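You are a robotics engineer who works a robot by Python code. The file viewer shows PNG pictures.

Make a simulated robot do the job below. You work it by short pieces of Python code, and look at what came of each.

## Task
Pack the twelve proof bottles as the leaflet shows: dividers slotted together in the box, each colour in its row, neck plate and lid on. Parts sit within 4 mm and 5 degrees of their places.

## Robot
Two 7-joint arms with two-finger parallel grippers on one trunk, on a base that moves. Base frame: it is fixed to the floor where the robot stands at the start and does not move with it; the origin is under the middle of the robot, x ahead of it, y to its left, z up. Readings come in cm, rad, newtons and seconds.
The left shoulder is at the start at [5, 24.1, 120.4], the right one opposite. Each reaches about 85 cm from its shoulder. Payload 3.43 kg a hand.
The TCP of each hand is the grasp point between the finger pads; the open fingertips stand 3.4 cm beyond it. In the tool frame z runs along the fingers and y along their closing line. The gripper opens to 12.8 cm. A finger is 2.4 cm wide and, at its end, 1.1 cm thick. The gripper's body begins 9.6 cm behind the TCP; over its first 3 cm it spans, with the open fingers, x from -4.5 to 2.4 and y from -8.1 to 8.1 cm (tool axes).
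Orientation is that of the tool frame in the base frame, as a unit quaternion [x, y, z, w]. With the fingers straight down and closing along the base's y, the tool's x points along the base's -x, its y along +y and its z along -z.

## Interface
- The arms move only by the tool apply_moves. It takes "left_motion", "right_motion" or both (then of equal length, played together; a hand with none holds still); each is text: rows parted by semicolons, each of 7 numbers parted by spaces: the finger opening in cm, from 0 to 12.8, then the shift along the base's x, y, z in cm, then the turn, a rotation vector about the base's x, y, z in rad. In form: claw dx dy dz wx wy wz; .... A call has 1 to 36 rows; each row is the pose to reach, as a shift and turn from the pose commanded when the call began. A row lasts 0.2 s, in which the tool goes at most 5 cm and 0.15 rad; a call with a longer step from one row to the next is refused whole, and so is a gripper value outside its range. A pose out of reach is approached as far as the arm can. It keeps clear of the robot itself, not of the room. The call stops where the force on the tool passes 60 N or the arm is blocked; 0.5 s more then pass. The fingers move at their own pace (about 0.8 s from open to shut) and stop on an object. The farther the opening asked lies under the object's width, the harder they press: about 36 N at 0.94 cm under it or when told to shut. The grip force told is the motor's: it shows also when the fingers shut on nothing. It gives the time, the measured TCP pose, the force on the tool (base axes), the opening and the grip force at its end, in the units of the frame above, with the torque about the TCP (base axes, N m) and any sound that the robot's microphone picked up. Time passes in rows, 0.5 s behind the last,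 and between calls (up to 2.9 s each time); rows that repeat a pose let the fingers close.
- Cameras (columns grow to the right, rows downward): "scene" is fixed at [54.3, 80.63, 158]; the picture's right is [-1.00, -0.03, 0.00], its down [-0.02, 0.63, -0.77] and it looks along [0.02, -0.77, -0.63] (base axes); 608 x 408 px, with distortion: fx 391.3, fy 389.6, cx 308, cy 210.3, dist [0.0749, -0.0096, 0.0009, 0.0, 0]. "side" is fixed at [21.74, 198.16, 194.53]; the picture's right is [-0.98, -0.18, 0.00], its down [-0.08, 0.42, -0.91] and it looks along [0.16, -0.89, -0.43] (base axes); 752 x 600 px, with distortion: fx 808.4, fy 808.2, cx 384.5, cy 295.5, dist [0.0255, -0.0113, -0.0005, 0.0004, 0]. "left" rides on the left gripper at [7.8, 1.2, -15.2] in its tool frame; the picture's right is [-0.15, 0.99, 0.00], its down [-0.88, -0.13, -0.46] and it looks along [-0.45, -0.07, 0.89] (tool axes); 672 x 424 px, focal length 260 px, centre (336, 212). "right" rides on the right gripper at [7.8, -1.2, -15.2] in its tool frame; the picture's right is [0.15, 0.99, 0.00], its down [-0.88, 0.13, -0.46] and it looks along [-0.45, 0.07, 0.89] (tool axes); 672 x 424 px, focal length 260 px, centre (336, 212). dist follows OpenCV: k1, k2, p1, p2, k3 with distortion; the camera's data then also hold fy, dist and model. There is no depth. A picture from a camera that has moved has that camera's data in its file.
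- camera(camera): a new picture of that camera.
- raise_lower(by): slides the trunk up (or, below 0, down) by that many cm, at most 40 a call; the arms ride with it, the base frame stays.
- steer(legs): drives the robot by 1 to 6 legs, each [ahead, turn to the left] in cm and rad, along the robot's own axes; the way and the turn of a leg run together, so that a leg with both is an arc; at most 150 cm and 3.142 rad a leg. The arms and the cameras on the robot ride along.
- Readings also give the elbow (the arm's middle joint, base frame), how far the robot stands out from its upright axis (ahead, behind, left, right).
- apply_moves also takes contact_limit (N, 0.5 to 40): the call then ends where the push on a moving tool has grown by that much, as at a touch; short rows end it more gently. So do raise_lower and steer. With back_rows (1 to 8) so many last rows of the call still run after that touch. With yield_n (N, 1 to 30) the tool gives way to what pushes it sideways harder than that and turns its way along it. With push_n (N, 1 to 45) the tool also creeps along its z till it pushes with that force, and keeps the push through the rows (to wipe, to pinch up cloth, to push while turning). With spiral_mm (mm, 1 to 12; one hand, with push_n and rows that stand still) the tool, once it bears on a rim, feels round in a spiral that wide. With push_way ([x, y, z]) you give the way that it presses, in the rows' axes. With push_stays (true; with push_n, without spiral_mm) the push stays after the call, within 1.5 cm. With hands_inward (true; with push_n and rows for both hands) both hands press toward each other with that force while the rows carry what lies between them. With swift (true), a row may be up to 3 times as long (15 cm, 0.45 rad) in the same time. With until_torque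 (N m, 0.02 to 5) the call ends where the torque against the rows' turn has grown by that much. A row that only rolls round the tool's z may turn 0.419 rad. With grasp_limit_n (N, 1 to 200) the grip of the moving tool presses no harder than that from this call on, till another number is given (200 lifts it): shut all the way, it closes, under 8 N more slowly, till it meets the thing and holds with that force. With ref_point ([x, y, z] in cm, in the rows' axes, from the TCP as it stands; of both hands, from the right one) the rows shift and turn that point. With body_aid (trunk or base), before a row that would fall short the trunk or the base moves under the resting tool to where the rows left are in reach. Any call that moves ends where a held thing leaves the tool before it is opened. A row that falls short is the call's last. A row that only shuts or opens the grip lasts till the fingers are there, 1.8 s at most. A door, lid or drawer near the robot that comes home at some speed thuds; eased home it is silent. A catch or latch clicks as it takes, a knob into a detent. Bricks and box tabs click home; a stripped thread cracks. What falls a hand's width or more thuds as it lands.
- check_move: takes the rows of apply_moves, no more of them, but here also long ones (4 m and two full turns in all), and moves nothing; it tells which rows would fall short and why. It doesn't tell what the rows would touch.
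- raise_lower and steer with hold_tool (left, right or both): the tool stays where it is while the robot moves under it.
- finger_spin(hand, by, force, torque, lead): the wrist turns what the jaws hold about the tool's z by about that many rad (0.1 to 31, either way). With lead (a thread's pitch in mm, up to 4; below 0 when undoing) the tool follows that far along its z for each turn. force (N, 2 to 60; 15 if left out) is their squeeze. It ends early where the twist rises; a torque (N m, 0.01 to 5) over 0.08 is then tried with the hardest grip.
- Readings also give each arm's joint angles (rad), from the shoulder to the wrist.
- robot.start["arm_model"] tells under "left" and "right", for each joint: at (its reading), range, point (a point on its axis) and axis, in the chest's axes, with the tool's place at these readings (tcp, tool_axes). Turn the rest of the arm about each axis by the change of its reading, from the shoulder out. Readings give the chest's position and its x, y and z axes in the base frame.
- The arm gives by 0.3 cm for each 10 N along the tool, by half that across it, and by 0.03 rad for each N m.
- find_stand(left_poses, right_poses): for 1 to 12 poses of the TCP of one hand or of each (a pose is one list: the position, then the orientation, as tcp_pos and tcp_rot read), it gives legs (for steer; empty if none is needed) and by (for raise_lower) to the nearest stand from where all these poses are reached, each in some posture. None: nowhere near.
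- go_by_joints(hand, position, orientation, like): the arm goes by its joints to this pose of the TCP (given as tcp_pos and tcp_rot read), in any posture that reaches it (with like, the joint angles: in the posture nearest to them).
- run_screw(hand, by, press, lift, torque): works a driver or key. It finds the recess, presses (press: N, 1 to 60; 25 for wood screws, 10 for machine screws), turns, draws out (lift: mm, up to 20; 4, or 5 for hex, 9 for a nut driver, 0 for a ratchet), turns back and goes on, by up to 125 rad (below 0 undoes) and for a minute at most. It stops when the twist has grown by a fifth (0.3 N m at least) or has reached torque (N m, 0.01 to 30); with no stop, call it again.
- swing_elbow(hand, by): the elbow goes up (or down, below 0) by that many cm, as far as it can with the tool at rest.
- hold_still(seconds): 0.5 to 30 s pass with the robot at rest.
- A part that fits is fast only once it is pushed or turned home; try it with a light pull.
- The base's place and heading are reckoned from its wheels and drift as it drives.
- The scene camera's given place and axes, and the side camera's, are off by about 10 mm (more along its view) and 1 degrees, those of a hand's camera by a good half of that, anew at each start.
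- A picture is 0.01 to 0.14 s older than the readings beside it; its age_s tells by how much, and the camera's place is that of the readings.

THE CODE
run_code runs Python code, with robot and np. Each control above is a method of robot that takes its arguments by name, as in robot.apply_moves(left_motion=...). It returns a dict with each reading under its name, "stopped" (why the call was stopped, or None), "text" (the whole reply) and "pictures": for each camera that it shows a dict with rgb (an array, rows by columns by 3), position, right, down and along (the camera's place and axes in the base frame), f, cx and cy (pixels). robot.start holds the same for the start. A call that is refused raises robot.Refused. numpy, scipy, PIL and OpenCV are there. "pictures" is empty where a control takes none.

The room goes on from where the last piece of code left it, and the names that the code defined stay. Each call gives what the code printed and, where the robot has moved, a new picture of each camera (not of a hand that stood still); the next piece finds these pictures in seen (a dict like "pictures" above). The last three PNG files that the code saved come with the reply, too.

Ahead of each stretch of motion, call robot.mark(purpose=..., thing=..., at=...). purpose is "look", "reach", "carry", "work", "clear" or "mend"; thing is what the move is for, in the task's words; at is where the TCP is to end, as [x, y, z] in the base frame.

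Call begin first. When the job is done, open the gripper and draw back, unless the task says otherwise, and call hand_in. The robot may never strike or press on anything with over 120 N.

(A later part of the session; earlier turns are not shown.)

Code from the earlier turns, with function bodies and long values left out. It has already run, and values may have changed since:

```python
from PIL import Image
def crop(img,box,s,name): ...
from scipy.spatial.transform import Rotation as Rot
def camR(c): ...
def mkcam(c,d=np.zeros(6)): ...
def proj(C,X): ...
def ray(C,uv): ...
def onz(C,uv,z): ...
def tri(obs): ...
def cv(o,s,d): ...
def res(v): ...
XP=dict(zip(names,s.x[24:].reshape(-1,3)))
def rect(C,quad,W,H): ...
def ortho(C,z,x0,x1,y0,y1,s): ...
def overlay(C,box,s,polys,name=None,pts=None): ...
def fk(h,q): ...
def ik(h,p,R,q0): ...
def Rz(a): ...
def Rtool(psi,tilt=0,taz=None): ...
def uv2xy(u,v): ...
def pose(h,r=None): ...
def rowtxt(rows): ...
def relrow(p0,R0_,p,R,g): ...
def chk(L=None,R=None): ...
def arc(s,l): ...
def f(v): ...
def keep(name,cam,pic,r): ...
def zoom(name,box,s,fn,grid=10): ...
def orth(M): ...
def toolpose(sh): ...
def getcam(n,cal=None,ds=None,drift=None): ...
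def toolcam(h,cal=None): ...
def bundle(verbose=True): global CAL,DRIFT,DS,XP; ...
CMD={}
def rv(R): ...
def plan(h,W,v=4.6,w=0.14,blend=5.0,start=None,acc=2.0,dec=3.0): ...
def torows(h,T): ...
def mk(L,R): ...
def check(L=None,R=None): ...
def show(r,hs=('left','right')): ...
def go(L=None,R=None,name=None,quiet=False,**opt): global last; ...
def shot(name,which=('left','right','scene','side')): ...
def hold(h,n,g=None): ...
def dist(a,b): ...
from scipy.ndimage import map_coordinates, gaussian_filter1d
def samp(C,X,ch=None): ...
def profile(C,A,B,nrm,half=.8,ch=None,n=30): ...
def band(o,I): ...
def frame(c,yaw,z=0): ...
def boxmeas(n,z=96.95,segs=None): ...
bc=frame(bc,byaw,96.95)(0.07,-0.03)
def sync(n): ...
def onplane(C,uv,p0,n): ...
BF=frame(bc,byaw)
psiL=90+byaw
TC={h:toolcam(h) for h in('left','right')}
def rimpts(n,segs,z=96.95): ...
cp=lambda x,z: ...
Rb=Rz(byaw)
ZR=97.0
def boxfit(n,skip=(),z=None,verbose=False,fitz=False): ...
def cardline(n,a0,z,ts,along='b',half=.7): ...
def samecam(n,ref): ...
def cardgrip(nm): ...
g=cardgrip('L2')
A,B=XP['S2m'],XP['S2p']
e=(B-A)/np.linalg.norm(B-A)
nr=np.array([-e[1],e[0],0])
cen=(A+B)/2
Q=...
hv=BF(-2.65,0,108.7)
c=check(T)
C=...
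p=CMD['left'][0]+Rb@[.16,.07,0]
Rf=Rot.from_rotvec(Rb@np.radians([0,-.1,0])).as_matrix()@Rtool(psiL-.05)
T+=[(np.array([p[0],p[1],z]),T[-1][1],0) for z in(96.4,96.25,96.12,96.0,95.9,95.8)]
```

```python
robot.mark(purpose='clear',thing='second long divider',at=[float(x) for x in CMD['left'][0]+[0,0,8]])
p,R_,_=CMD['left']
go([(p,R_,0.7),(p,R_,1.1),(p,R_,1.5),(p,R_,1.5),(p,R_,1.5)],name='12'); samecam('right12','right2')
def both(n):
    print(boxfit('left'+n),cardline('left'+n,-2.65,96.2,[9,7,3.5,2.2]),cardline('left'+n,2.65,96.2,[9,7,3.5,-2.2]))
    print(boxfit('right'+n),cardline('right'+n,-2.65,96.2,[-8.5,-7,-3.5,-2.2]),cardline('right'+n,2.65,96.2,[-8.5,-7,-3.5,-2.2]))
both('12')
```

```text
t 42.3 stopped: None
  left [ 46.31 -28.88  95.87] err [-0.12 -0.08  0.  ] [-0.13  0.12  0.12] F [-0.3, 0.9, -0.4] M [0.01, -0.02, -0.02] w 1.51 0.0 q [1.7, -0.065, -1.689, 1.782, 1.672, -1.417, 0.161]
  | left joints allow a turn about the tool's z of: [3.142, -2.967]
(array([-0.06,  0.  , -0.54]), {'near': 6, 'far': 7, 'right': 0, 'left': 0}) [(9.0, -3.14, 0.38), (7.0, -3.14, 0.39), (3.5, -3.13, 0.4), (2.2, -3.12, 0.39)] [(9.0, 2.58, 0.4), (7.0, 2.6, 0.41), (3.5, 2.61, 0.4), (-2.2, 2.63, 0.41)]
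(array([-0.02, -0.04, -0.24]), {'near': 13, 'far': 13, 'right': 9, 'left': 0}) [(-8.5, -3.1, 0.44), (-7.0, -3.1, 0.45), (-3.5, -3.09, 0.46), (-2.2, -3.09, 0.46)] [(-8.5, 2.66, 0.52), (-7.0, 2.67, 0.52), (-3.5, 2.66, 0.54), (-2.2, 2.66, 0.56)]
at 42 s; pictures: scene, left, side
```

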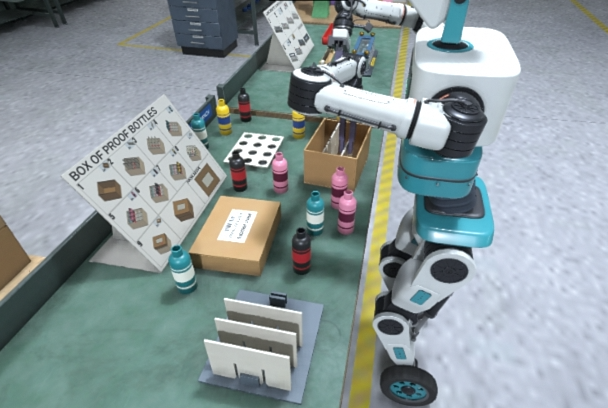

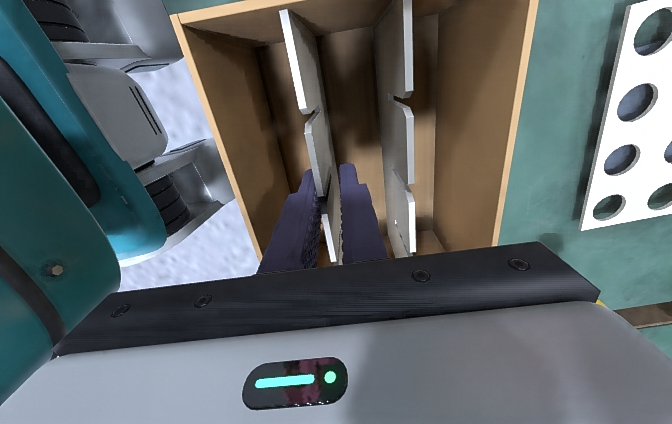

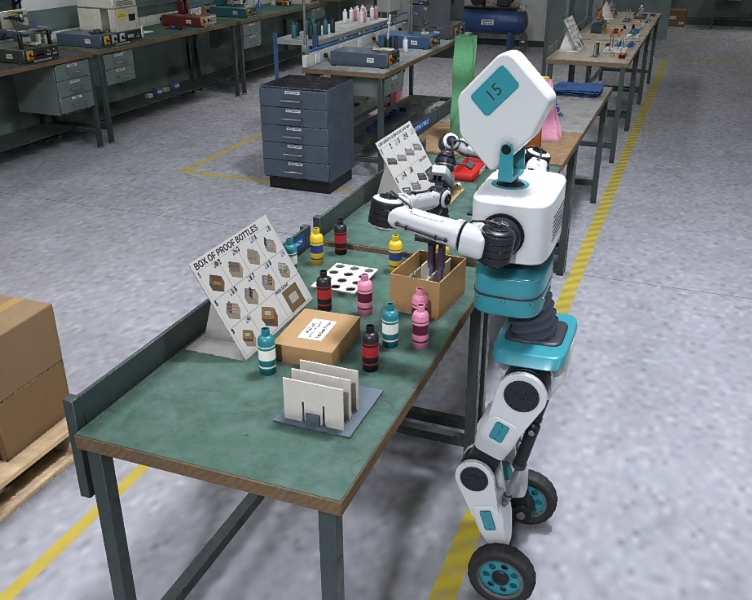

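```python
def ln(a,z,b0=-10.25,b1=10.25): return [BF(a,b0,z),BF(a,b1,z)]
def bright(n,g=0.6):
    C=dict(getcam(n)); C['rgb']=(255*(C['rgb']/255.)**g).astype('uint8'); return C
a=overlay(bright('left11'),(260,0,440,220),5,[]); b=overlay(bright('left12'),(260,0,440,220),5,[])
im=Image.new('RGB',(1800,1100)); im.paste(a,(0,0)); im.paste(b,(900,0)); im.save('a.png')
a=overlay(bright('right11'),(380,70,500,170),7,[]); b=overlay(bright('right12'),(380,70,500,170),7,[])
im=Image.new('RGB',(1680,700)); im.paste(a,(0,0)); im.paste(b,(840,0)); im.save('b.png')
for n in('left11','left12'):
    C=getcam(n); print(n,Rb.T@(C['tp']-bc),np.degrees(Rb.T@rv(C['tR']@Rtool(psiL).T)))
    for t in(3,6,9):
        o,I=profile(C,BF(-2.4,t-1,85.2),BF(-2.4,t+1,85.2),Rb[:,0],half=.7,ch=[1,0,-1]); g=gaussian_filter1d(I,1.5,order=1); print(t,'far foot edge',round(-2.4+o[np.argmax(g)],2),round(g.max(),2))
```

```text
left11 [-2.55 -0.   -1.09] [-0.2   0.01  0.04]
3 far foot edge -2.36 0.41
6 far foot edge -2.39 0.33
9 far foot edge -1.96 0.15
left12 [-2.55 -0.   -1.09] [-0.2   0.    0.04]
3 far foot edge -2.35 0.3
6 far foot edge -2.11 0.19
9 far foot edge -2.01 0.2
at 42 s; pictures: a.png, b.png
```

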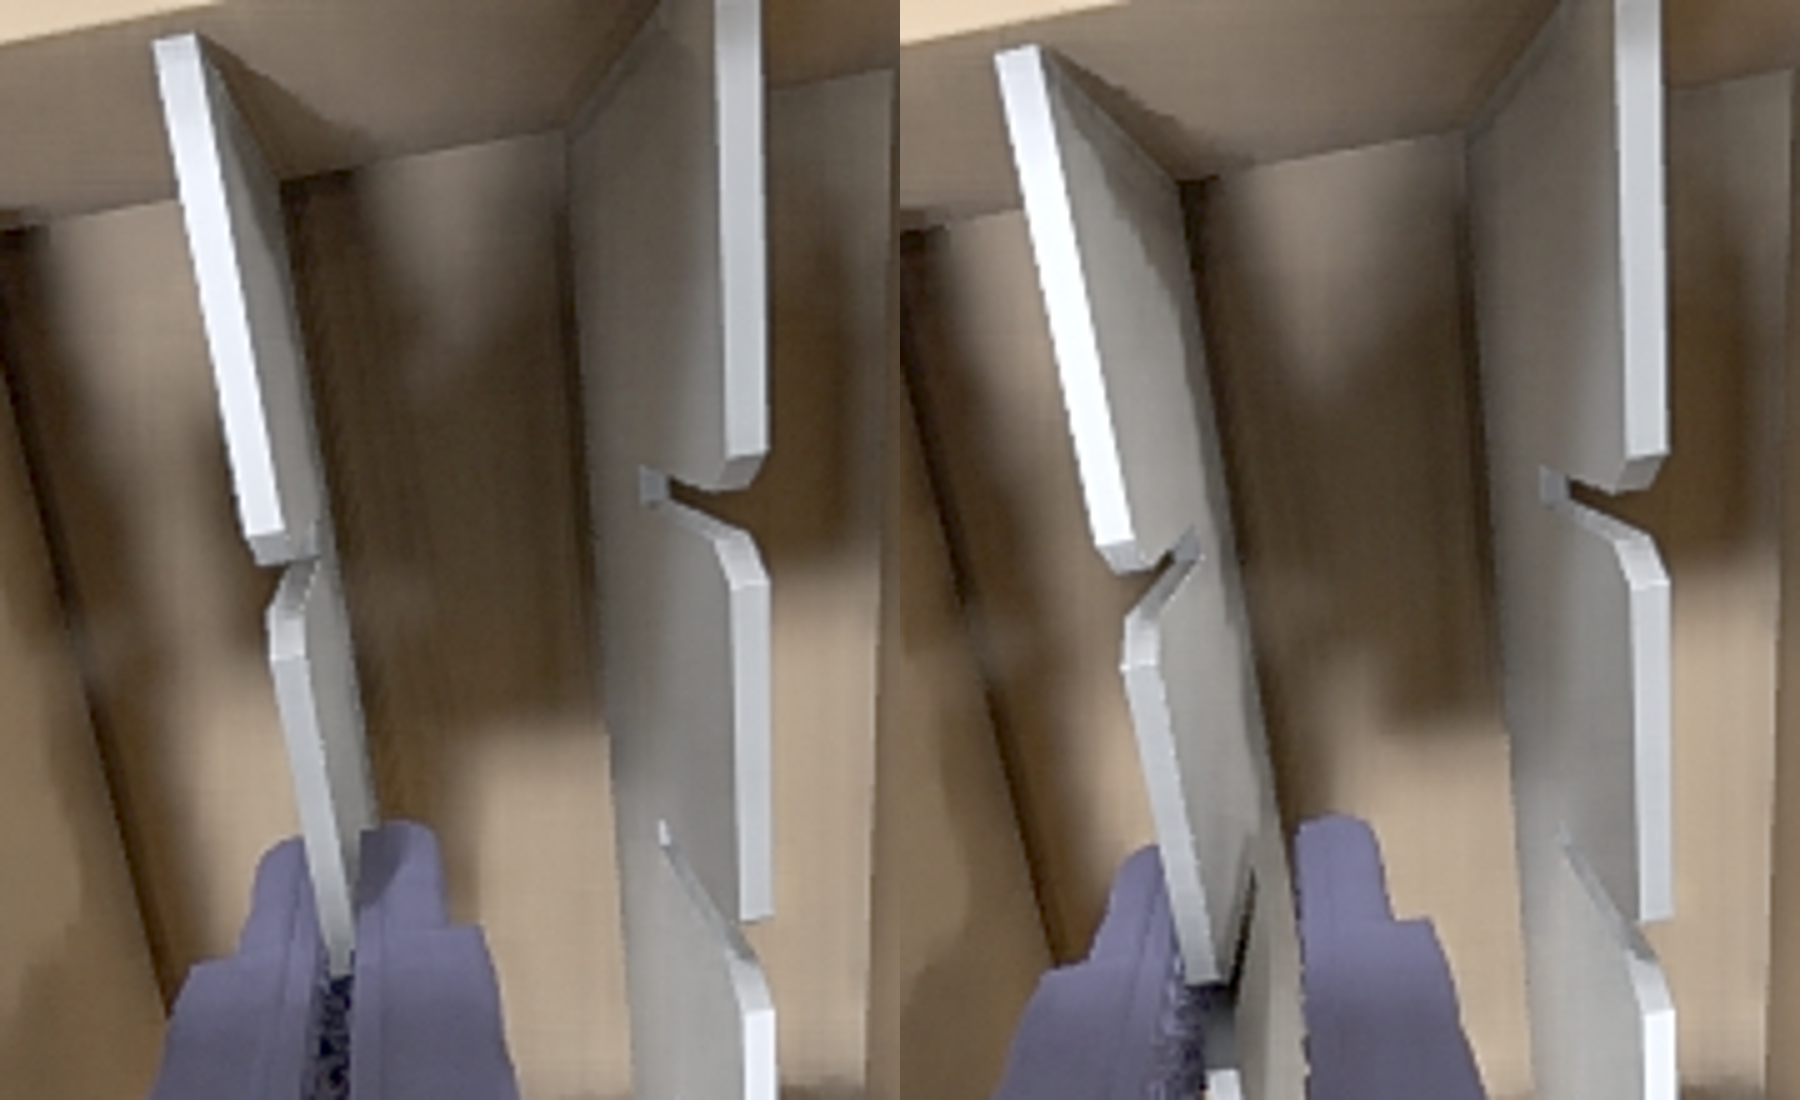

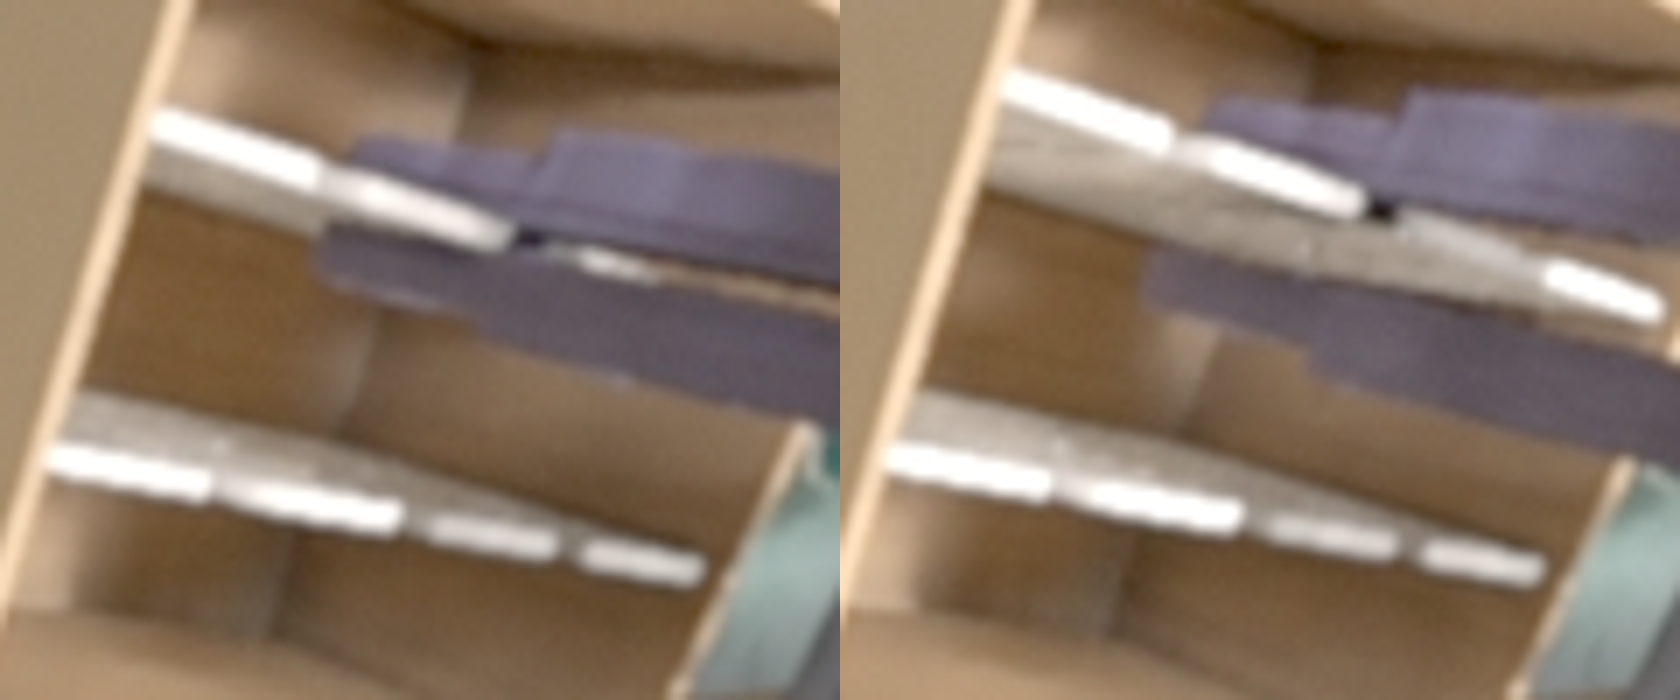

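```python
robot.mark(purpose='mend',thing='second long divider',at=[float(x) for x in CMD['left'][0]])
p,R_,_=CMD['left']
go([(p,R_,1.05),(p,R_,1.05),(p,R_,0.6),(p,R_,0.6),(p,R_,0.6),(p,R_,0.6)],name='13'); samecam('right13','right2')
both('13')
overlay(bright('left13'),(260,0,440,280),5,[],'a.png')
```

```text
t 44.5 stopped: None
  left [ 46.26 -28.9   96.14] err [-0.17 -0.1   0.27] [-0.13  0.12  0.12] F [-0.1, 0.0, 1.1] M [0.01, 0.03, 0.0] w 0.62 0.1 q [1.7, -0.065, -1.689, 1.784, 1.672, -1.417, 0.164]
  | left joints allow a turn about the tool's z of: [3.142, -2.967]
(array([0.04, 0.  , 0.08]), {'near': 6, 'far': 9, 'right': 0, 'left': 0}) [(9.0, -2.58, 0.42), (7.0, -2.58, 0.42), (3.5, -2.56, 0.41), (2.2, -2.56, 0.4)] [(9.0, 2.68, 0.41), (7.0, 2.69, 0.42), (3.5, 2.69, 0.4), (-2.2, 2.73, 0.44)]
(array([-0.02, -0.04, -0.24]), {'near': 13, 'far': 13, 'right': 9, 'left': 0}) [(-8.5, -2.59, 0.49), (-7.0, -2.6, 0.51), (-3.5, -2.6, 0.52), (-2.2, -2.59, 0.54)] [(-8.5, 2.67, 0.51), (-7.0, 2.67, 0.5), (-3.5, 2.67, 0.53), (-2.2, 2.67, 0.55)]
at 45 s; pictures: scene, left, side, a.png
```

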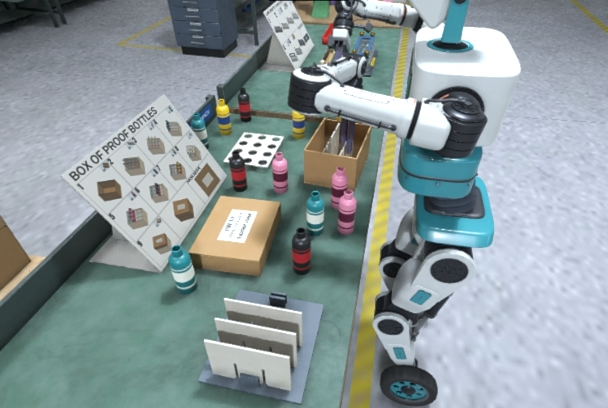

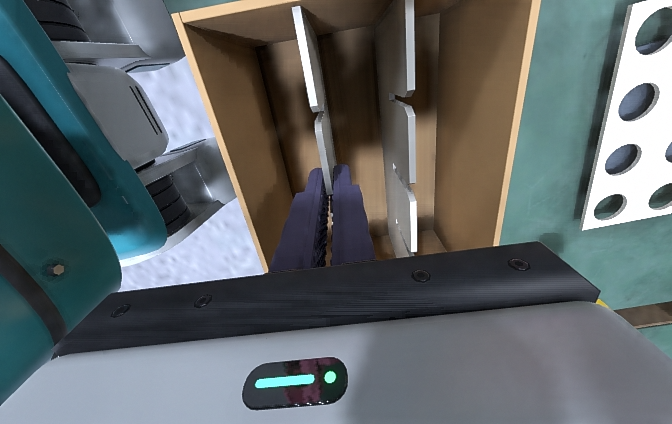

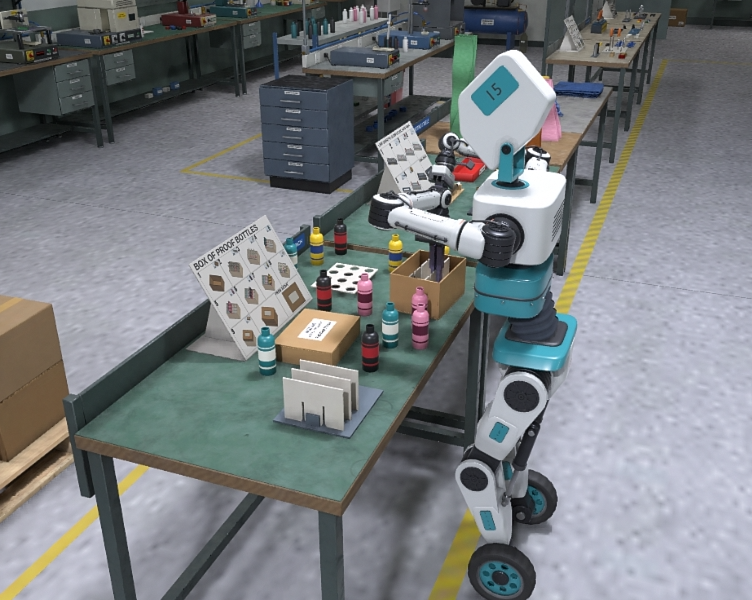

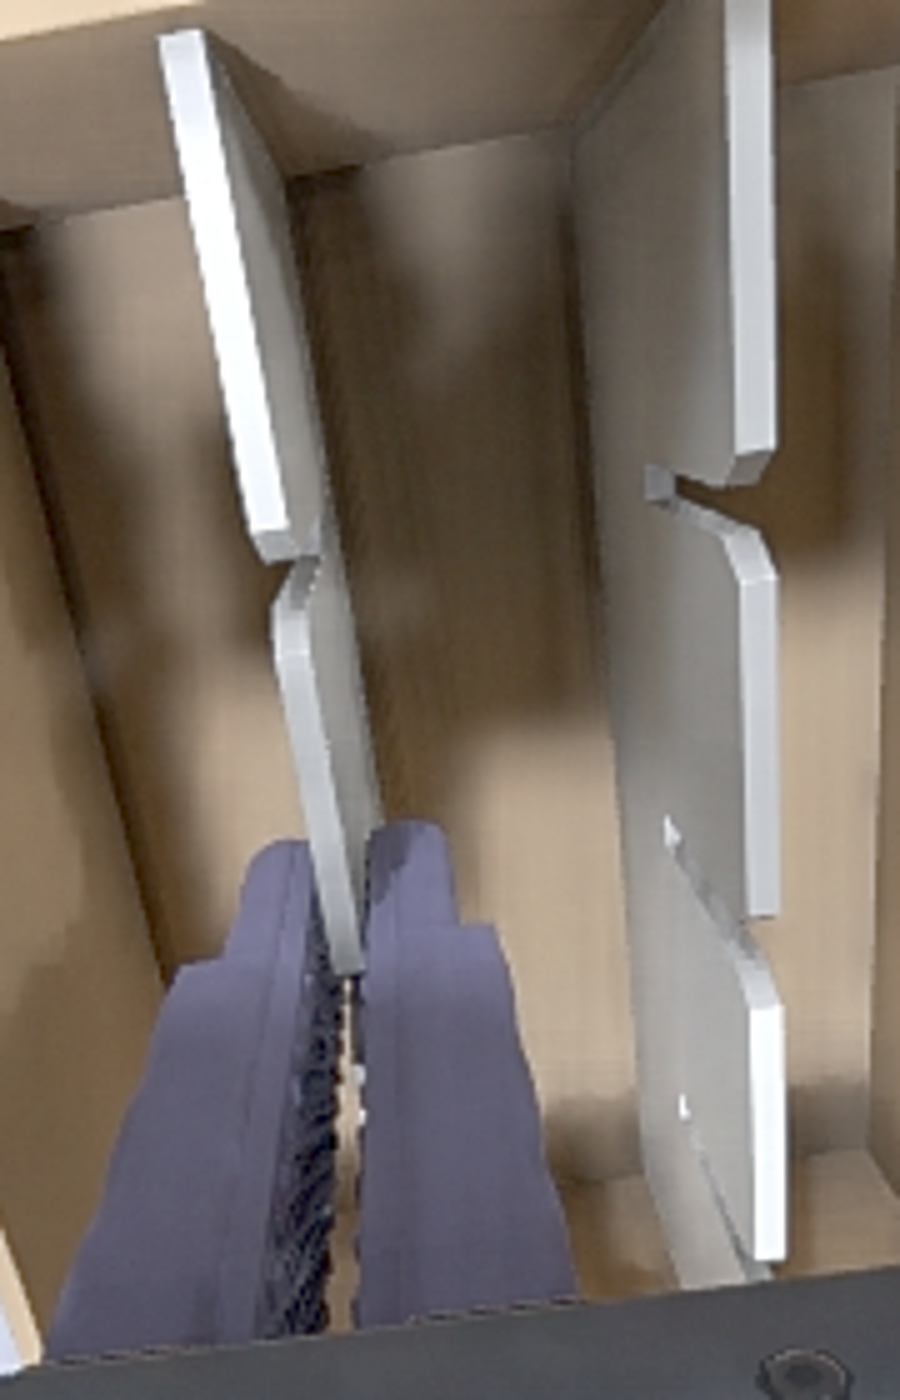

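```python
robot.mark(purpose='clear',thing='second long divider',at=[float(x) for x in CMD['left'][0]+[0,0,8]])
p,R_,_=CMD['left']
go([(p,R_,1.1),(p,R_,1.7),(p,R_,1.7)],name='14'); samecam('right14','right2')
both('14')
```

```text
t 45.5 stopped: None
  left [ 46.25 -28.78  95.95] err [-0.18  0.02  0.08] [-0.13  0.12  0.12] F [0.6, 0.1, 0.1] M [0.04, 0.01, 0.01] w 1.7 0.1 q [1.7, -0.065, -1.689, 1.782, 1.672, -1.417, 0.162]
  | left joints allow a turn about the tool's z of: [3.142, -2.967]
(array([-0.07,  0.  , -0.16]), {'near': 6, 'far': 9, 'right': 0, 'left': 0}) [(9.0, -2.66, 0.42), (7.0, -2.65, 0.43), (3.5, -2.64, 0.4), (2.2, -2.75, 0.62)] [(9.0, 2.59, 0.41), (7.0, 2.6, 0.41), (3.5, 2.6, 0.39), (-2.2, 2.63, 0.46)]
(array([-0.02, -0.04, -0.24]), {'near': 13, 'far': 13, 'right': 9, 'left': 0}) [(-8.5, -2.59, 0.47), (-7.0, -2.6, 0.51), (-3.5, -2.59, 0.5), (-2.2, -2.6, 0.5)] [(-8.5, 2.67, 0.51), (-7.0, 2.68, 0.51), (-3.5, 2.67, 0.54), (-2.2, 2.67, 0.55)]
at 46 s; pictures: scene, left, side
```

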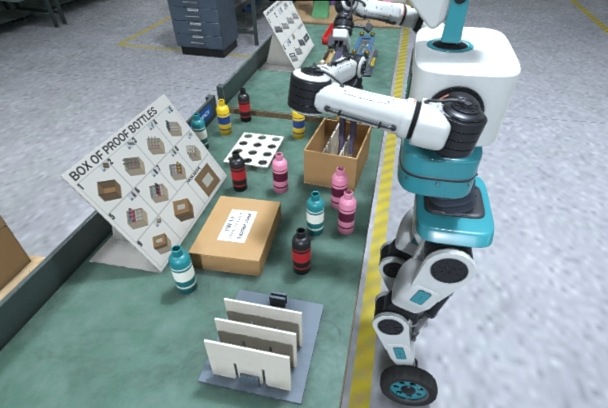

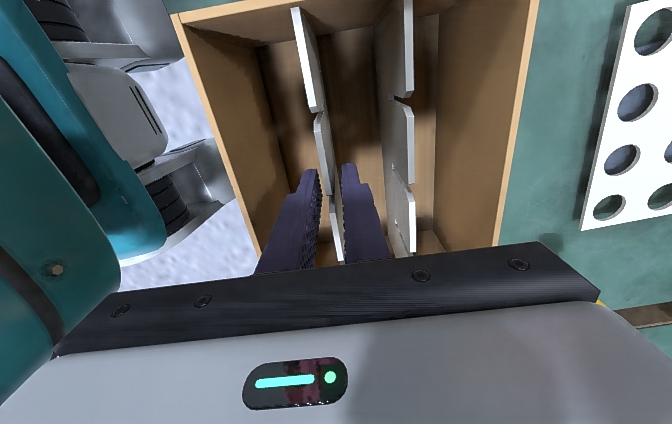

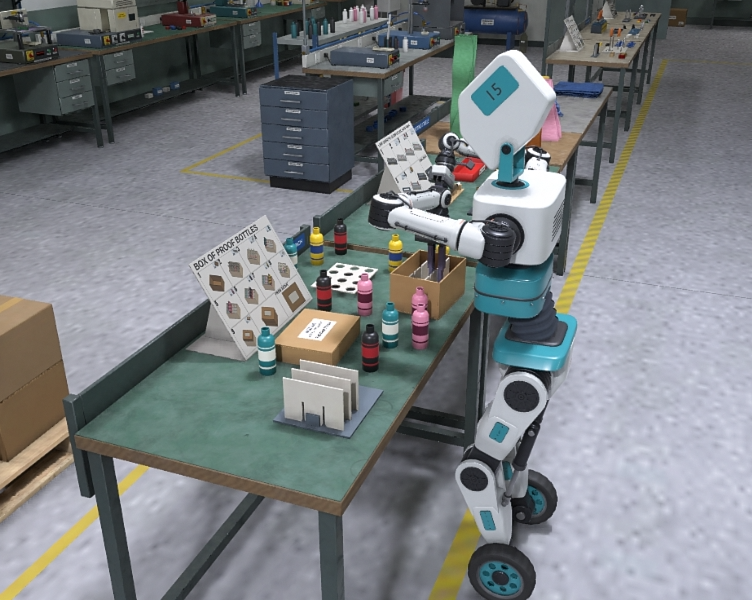

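```python
p,R_,g_=CMD['left']; CMD['left']=(p+[-.13,-.07,.1],R_,g_)
def fetchcard(nm,name,label,zup=101.0):
    p=CMD['left'][0]; g=cardgrip(nm)
    T=plan('left',[([p[0],p[1],zup],None,2.0,2.2),([p[0],p[1],105.5],None,2.4),([g[0],g[1],106],Rtool(169.41),2.4),([g[0],g[1],100.5],None,2.4,3.0),(g,None,2.0,2.5)],blend=2.2)
    T+=[(T[-1][0],T[-1][1],0.0)]*2
    c=check(T); print(len(T),c)
    if c.startswith('every'):
        robot.mark(purpose='reach',thing=label,at=[float(x) for x in g])
        go(T,name=name); samecam('right'+name,'right2')
fetchcard('S1','15','first short divider')
print(boxfit('right15'),cardline('right15',-2.65,96.2,[-8.5,-3,3,8]),cardline('right15',2.65,96.2,[-8.5,-3,3,8]))
zoom('left15',(186,0,526,270),4,'a.png')
```

```text
26 every row is in reach
t 51.3 stopped: None
  left [64.81 34.47 96.27] err [-0.17 -0.11  0.07] [ 0.09 -0.24 -0.08] F [-0.5, -0.6, -0.3] M [-0.02, 0.01, -0.01] w 0.26 36.2 q [1.588, 1.592, -1.593, 1.613, 1.567, -1.564, 0.019]
  | left joints allow a turn about the tool's z of: [2.967, -2.967]
(array([-0.02, -0.04, -0.23]), {'near': 13, 'far': 13, 'right': 9, 'left': 0}) [(-8.5, -2.59, 0.49), (-3.0, -2.6, 0.51), (3.0, -2.6, 0.51), (8.0, -2.59, 0.55)] [(-8.5, 2.66, 0.51), (-3.0, 2.66, 0.54), (3.0, 2.66, 0.54), (8.0, 2.64, 0.59)]
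at 51 s; pictures: scene, left, side, a.png
```

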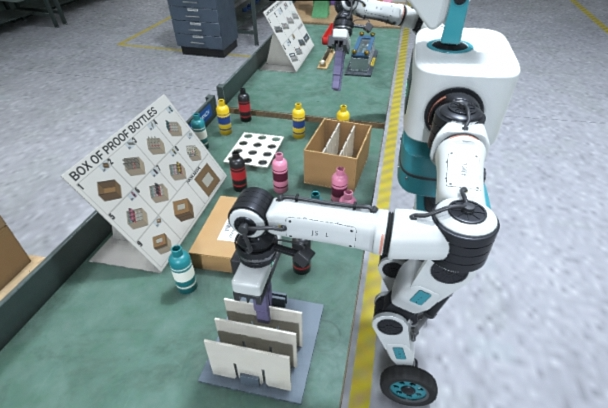

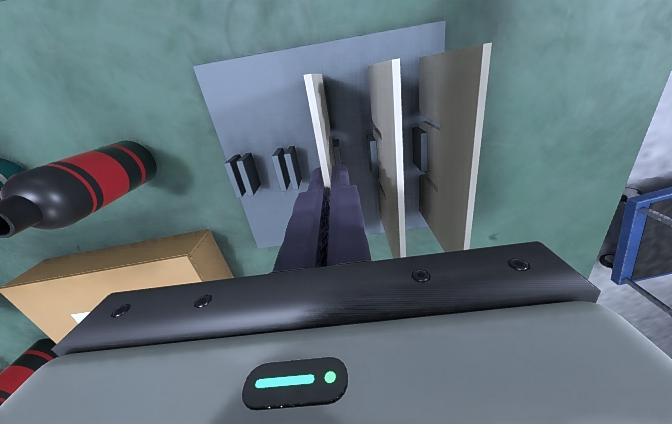

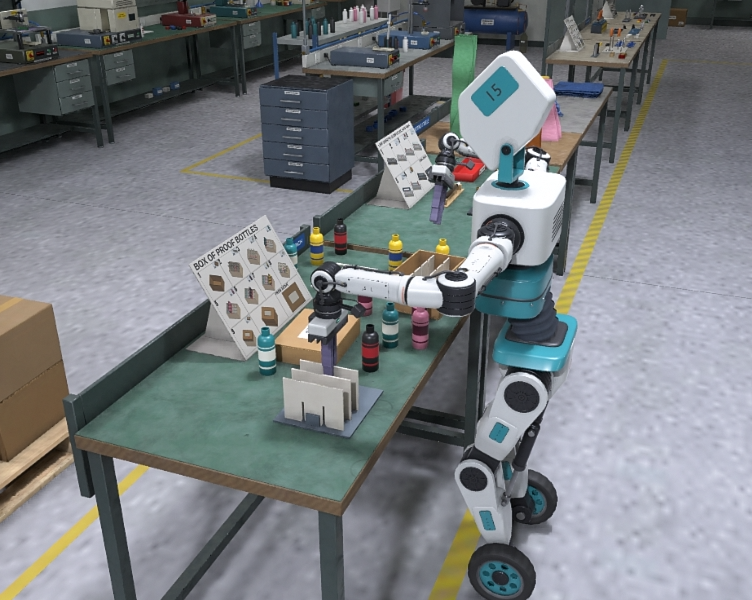

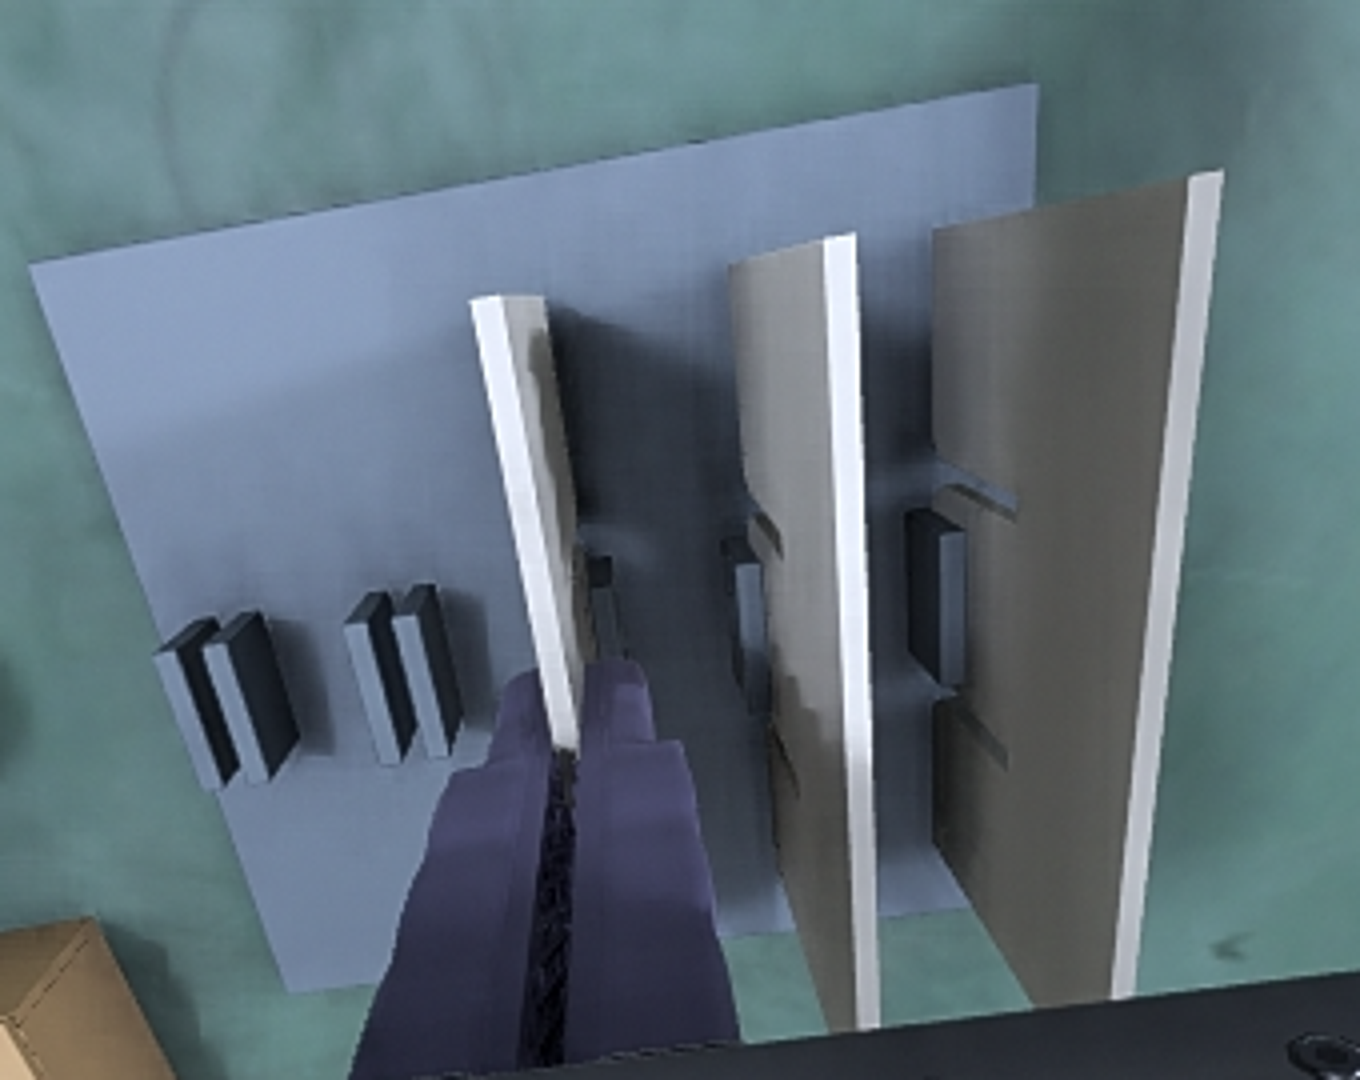

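```python
bc=BF(-.02,-.03,ZR); byaw=-16.35; Rb=Rz(byaw); BF=frame(bc,byaw); psiS=180+byaw; psiL=90+byaw
def carryS(b,name,label,dx=0):
    p=CMD['left'][0]; hv=BF(dx,b,108.4)
    T=plan('left',[([p[0],p[1],100],None,0,3.0),([p[0],p[1],111],Rtool(169.41),0),(BF(1,b+5,111.3),Rtool(psiS),0),(hv,None,0,3.0)],blend=2.0)
    c=check(T); print(len(T),c)
    if c.startswith('every'):
        robot.mark(purpose='carry',thing=label,at=[float(x) for x in BF(0,b,96.1)])
        go(T,name=name); samecam('right'+name,'right2')
        bb,cnt=boxfit('left'+name); print(bb,cnt,boxfit('right'+name))
        C=getcam('left'+name); print('tool in box',Rb.T@(C['tp']-bc)-[bb[0],bb[1],0],np.degrees(Rb.T@rv(C['tR']@Rtool(psiS).T)))
        zoom('left'+name,(186,40,526,280),4,'a.png'); zoom('right'+name,(360,10,620,240),6,'b.png')
carryS(0,'16','first short divider')
```

```text
22 every row is in reach
t 56.2 stopped: None
  left [ 48.54 -29.66 108.21] err [-0.23 -0.07 -0.19] [-0.02 -0.11  0.25] F [-1.1, 0.4, 1.0] M [-0.01, 0.01, -0.02] w 0.26 36.0 q [1.953, -0.054, -1.545, 1.621, 1.951, -1.557, 1.58]
  | left joints allow a turn about the tool's z of: [4.538, -1.92]
[-0.1  -0.13  0.14] {'near': 13, 'far': 6, 'right': 9, 'left': 9} (array([-0.  , -0.01, -0.04]), {'near': 8, 'far': 7, 'right': 9, 'left': 0})
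tool in box [-0.05  0.01 11.16] [ 0.02 -0.13  0.22]
at 56 s; pictures: scene, left, side, a.png, b.png
```

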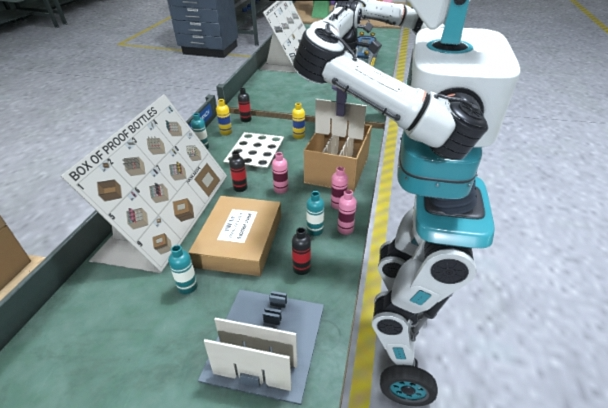

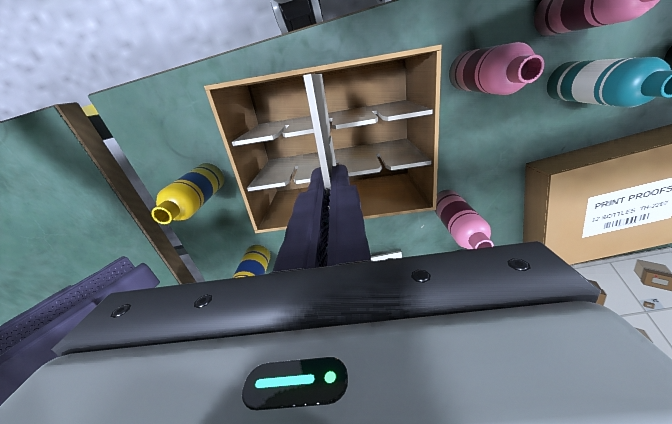

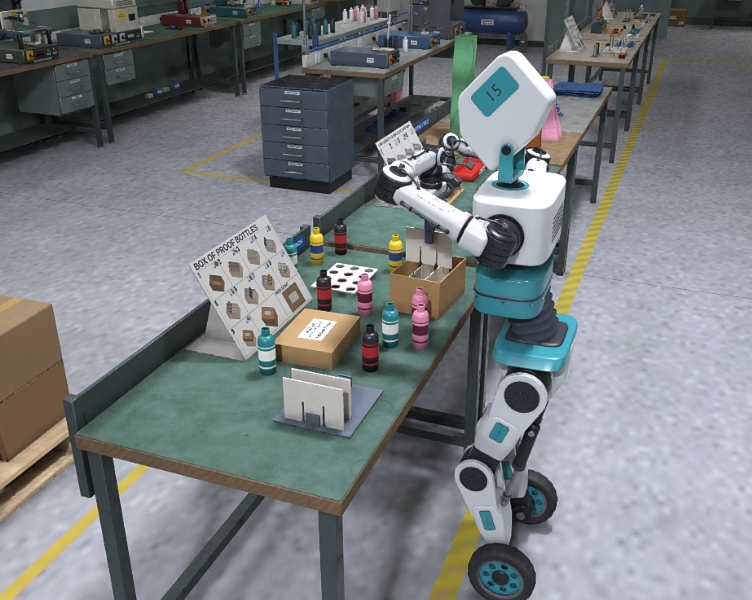

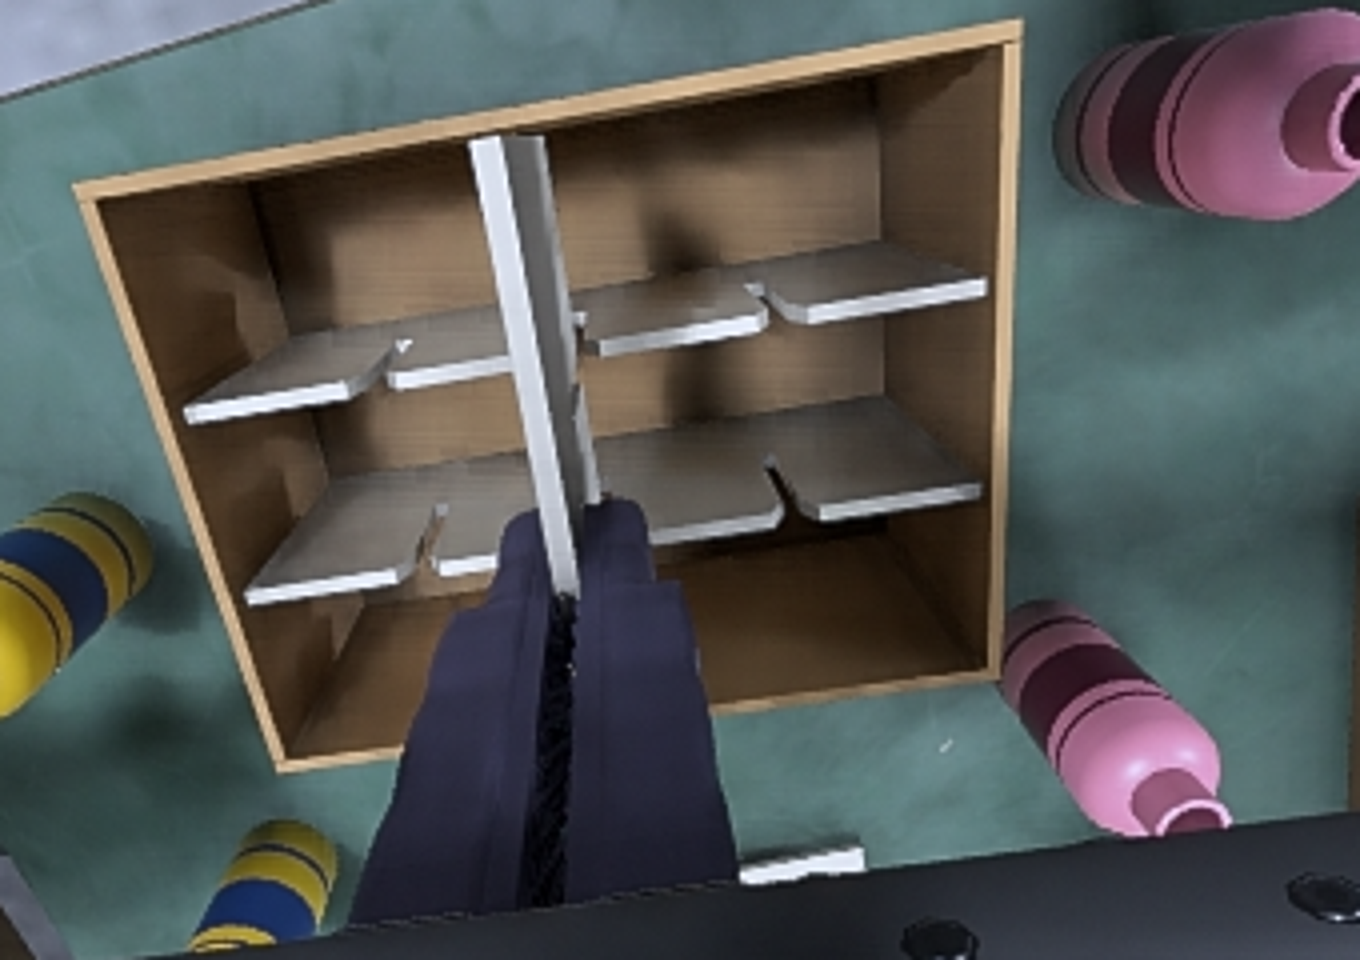

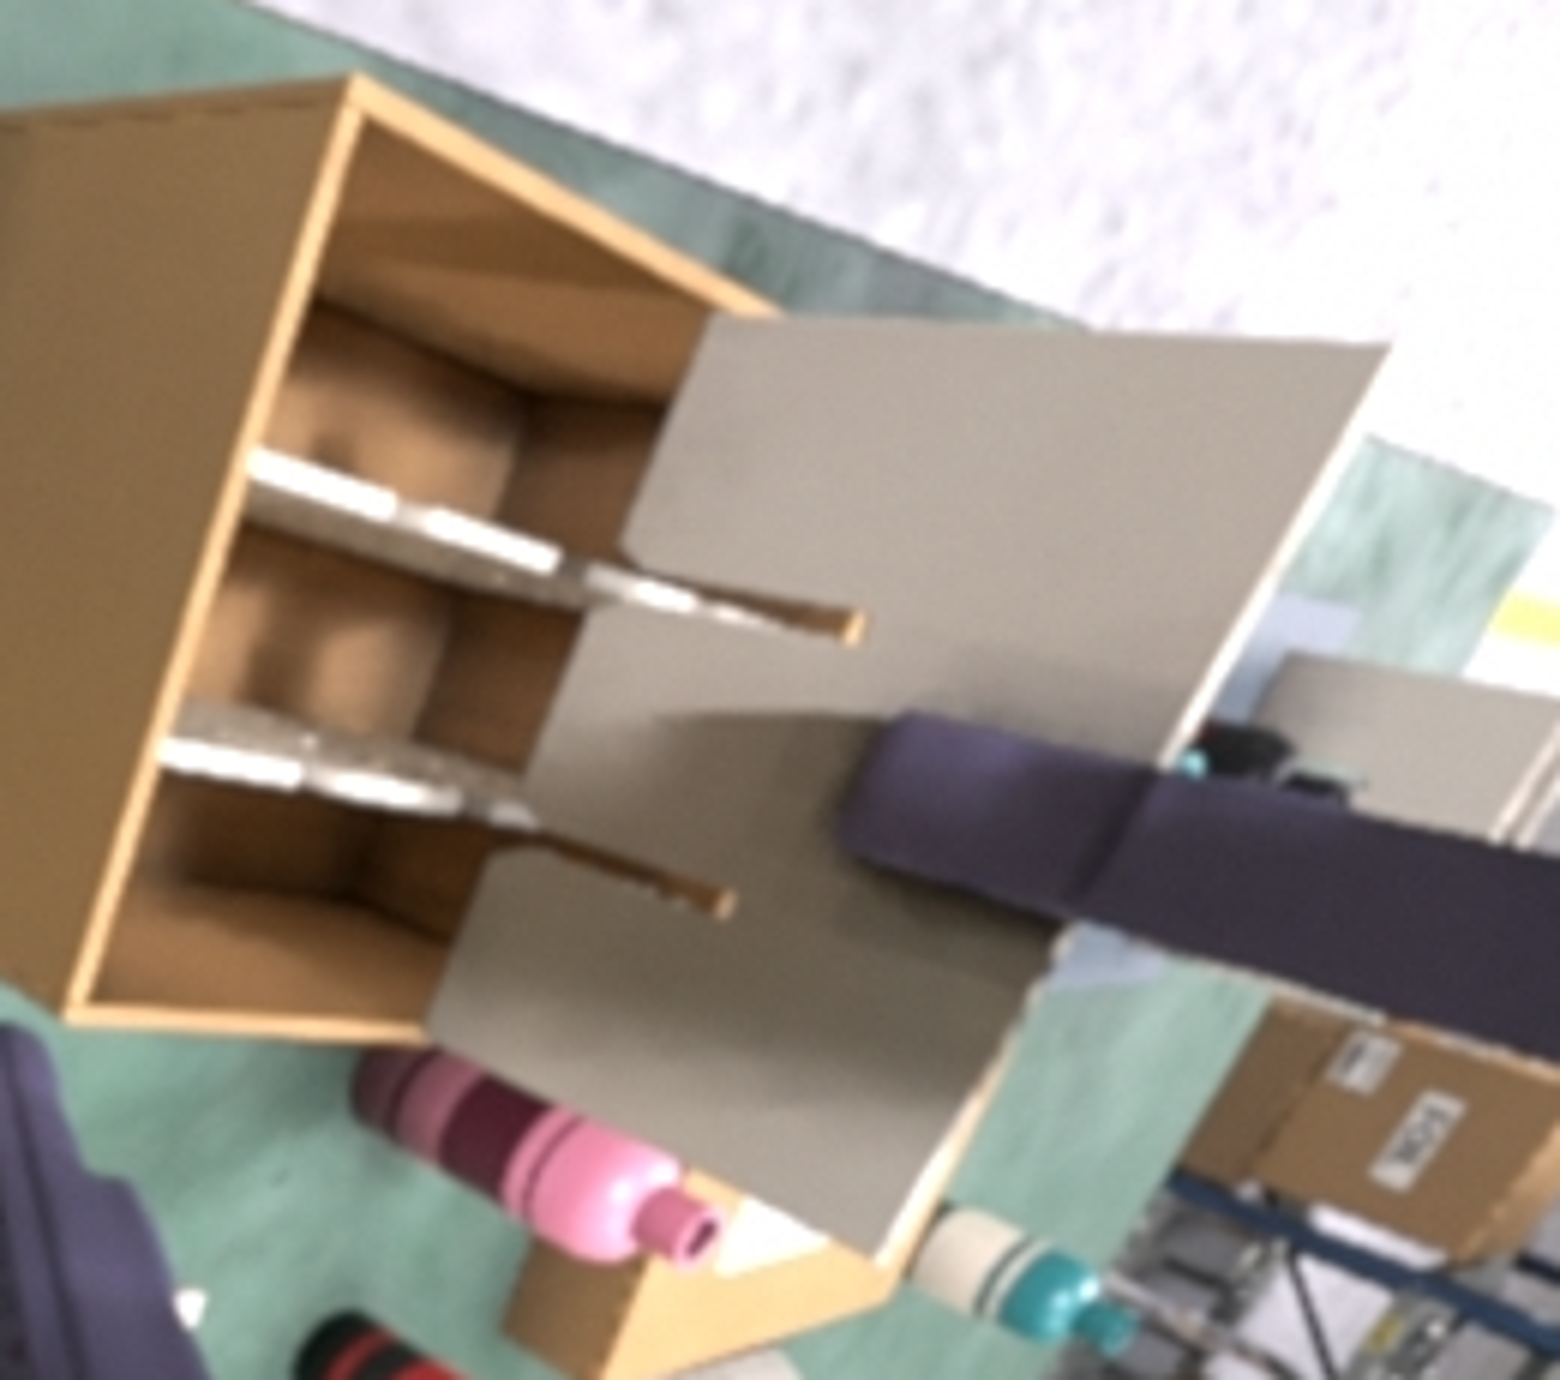

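```python
def edge(C,P0,P1,nr,half=.5,ch=None,sign=0):
    o,I=profile(C,np.array(P0),np.array(P1),nr,half=half,ch=ch); g=gaussian_filter1d(I,2,order=1); g=np.abs(g) if sign==0 else g*sign
    return o[np.argmax(g)]
def measS(name,b):
    CL=getcam('left'+name); CR=getcam('right'+name); bl,_=boxfit('left'+name); br,_=boxfit('right'+name)
    t=Rb.T@(CL['tp']-bc); zb=CL['tp'][2]-10.8; bf=t[1]-bl[1]+br[1]-.2
    print('card bottom z',round(zb,2))
    # right camera: ends and slots of the held card
    for z0,z1 in((zb+1.8,zb+4),(zb+6,zb+9)):
        e0=-7.65+edge(CR,BF(-7.65,bf,z0),BF(-7.65,bf,z1),Rb[:,0],ch=[0,0,1]); e1=7.65+edge(CR,BF(7.65,bf,z0),BF(7.65,bf,z1),Rb[:,0],ch=[0,0,1])
        print(' right cam ends',round(e0-br[0],2),round(e1-br[0],2),'mid',round((e0+e1)/2-br[0],2))
    for a0 in(-2.65,2.65):
        o,I=profile(CR,BF(a0,bf,zb+3.6),BF(a0,bf,zb+4.8),Rb[:,0],half=.7,ch=[0,0,1]); a,b_=band(o,-I); print(' slot',round(a0+(a+b_)/2-br[0],2),round(b_-a,2))
    print(' long cards',cardline('right'+name,-2.65,96.2,[-8.5,-7]),cardline('right'+name,2.65,96.2,[-8.5,-7]))
    # left camera: near end of the card in the tool frame, ends and slots of the long cards
    Ct=dict(TC['left']); Ct['rgb']=CL['rgb']
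    x=7.65+edge(Ct,[7.65,-.12,-.22],[7.65,.05,-.22],[1,0,0],ch=[0,0,1],sign=-1); print(' left cam: card end at tool x',round(x,2),'-> card mid a',round(t[0]-bl[0]-(x-7.65),2))
    for a0 in(-2.6,2.65):
        a1=a0+bl[0]; out=[]
        for s_ in(-5.3,5.3):
            e0=s_-.6+edge(CL,BF(a1-.08,s_-.6,96.2),BF(a1+.08,s_-.6,96.2),Rb[:,1],half=.4,ch=[0,0,1],sign=-1); e1=s_+.6+edge(CL,BF(a1-.08,s_+.6,96.2),BF(a1+.08,s_+.6,96.2),Rb[:,1],half=.4,ch=[0,0,1],sign=1); out.append(round((e0+e1)/2-bl[1],2))
        e0=-10.25+edge(CL,BF(a1-.08,-10.25,96.2),BF(a1+.08,-10.25,96.2),Rb[:,1],half=.3,ch=[0,0,1],sign=1); e1=10.25+edge(CL,BF(a1-.08,10.25,96.2),BF(a1+.08,10.25,96.2),Rb[:,1],half=.3,ch=[0,0,1],sign=-1)
        print(' long card',a0,'slots b',out,'ends',round(e0-bl[1],2),round(e1-bl[1],2))
    print(' tool b',round(t[1]-bl[1],2))
measS('16',0)
```

```text
card bottom z 97.36
 right cam ends -7.51 7.88 mid 0.19
 right cam ends -7.46 7.78 mid 0.16
 slot -2.5 0.42
 slot 2.79 0.38
 long cards [(-8.5, -2.54, 0.53), (-7.0, -2.55, 0.54)] [(-8.5, 2.71, 0.58), (-7.0, 2.71, 0.56)]
 left cam: card end at tool x 7.45 -> card mid a 0.15
 long card -2.6 slots b [np.float64(-5.39), np.float64(5.49)] ends -10.32 10.4
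 long card 2.65 slots b [np.float64(-5.26), np.float64(5.49)] ends -10.34 10.37
 tool b 0.01
at 56 s; pictures: none, as the robot has not moved
```

```python
robot.mark(purpose='work',thing='first short divider',at=[float(x) for x in BF(0,0,96.1)])
p0=CMD['left'][0]; p=p0+Rb@[-.13,.07,0]; R_=CMD['left'][1]
T=[(np.array([p[0],p[1],p0[2]-d]),R_,0) for d in(0.05,.2,.4,.65,.9,1.15,1.4,1.7,2.0,2.4,2.8,3.2)]
go(T,contact_limit=2.5,name='17'); samecam('right17','right2')
print(boxfit('right17'))
zoom('left17',(186,20,526,280),4,'a.png'); zoom('right17',(360,10,620,240),6,'b.png')
```

```text
t 59.0 stopped: None
  left [ 48.65 -29.57 105.17] err [-0.02 -0.09 -0.03] [ 0.1  -0.13  0.14] F [0.1, -0.4, 0.0] M [-0.01, -0.01, -0.04] w 0.26 36.0 q [1.904, -0.051, -1.588, 1.662, 1.899, -1.51, 1.6]
  | left joints allow a turn about the tool's z of: [4.538, -1.92]
(array([ 0.04, -0.  , -0.08]), {'near': 7, 'far': 7, 'right': 9, 'left': 0})
at 59 s; pictures: scene, left, side, a.png, b.png
```

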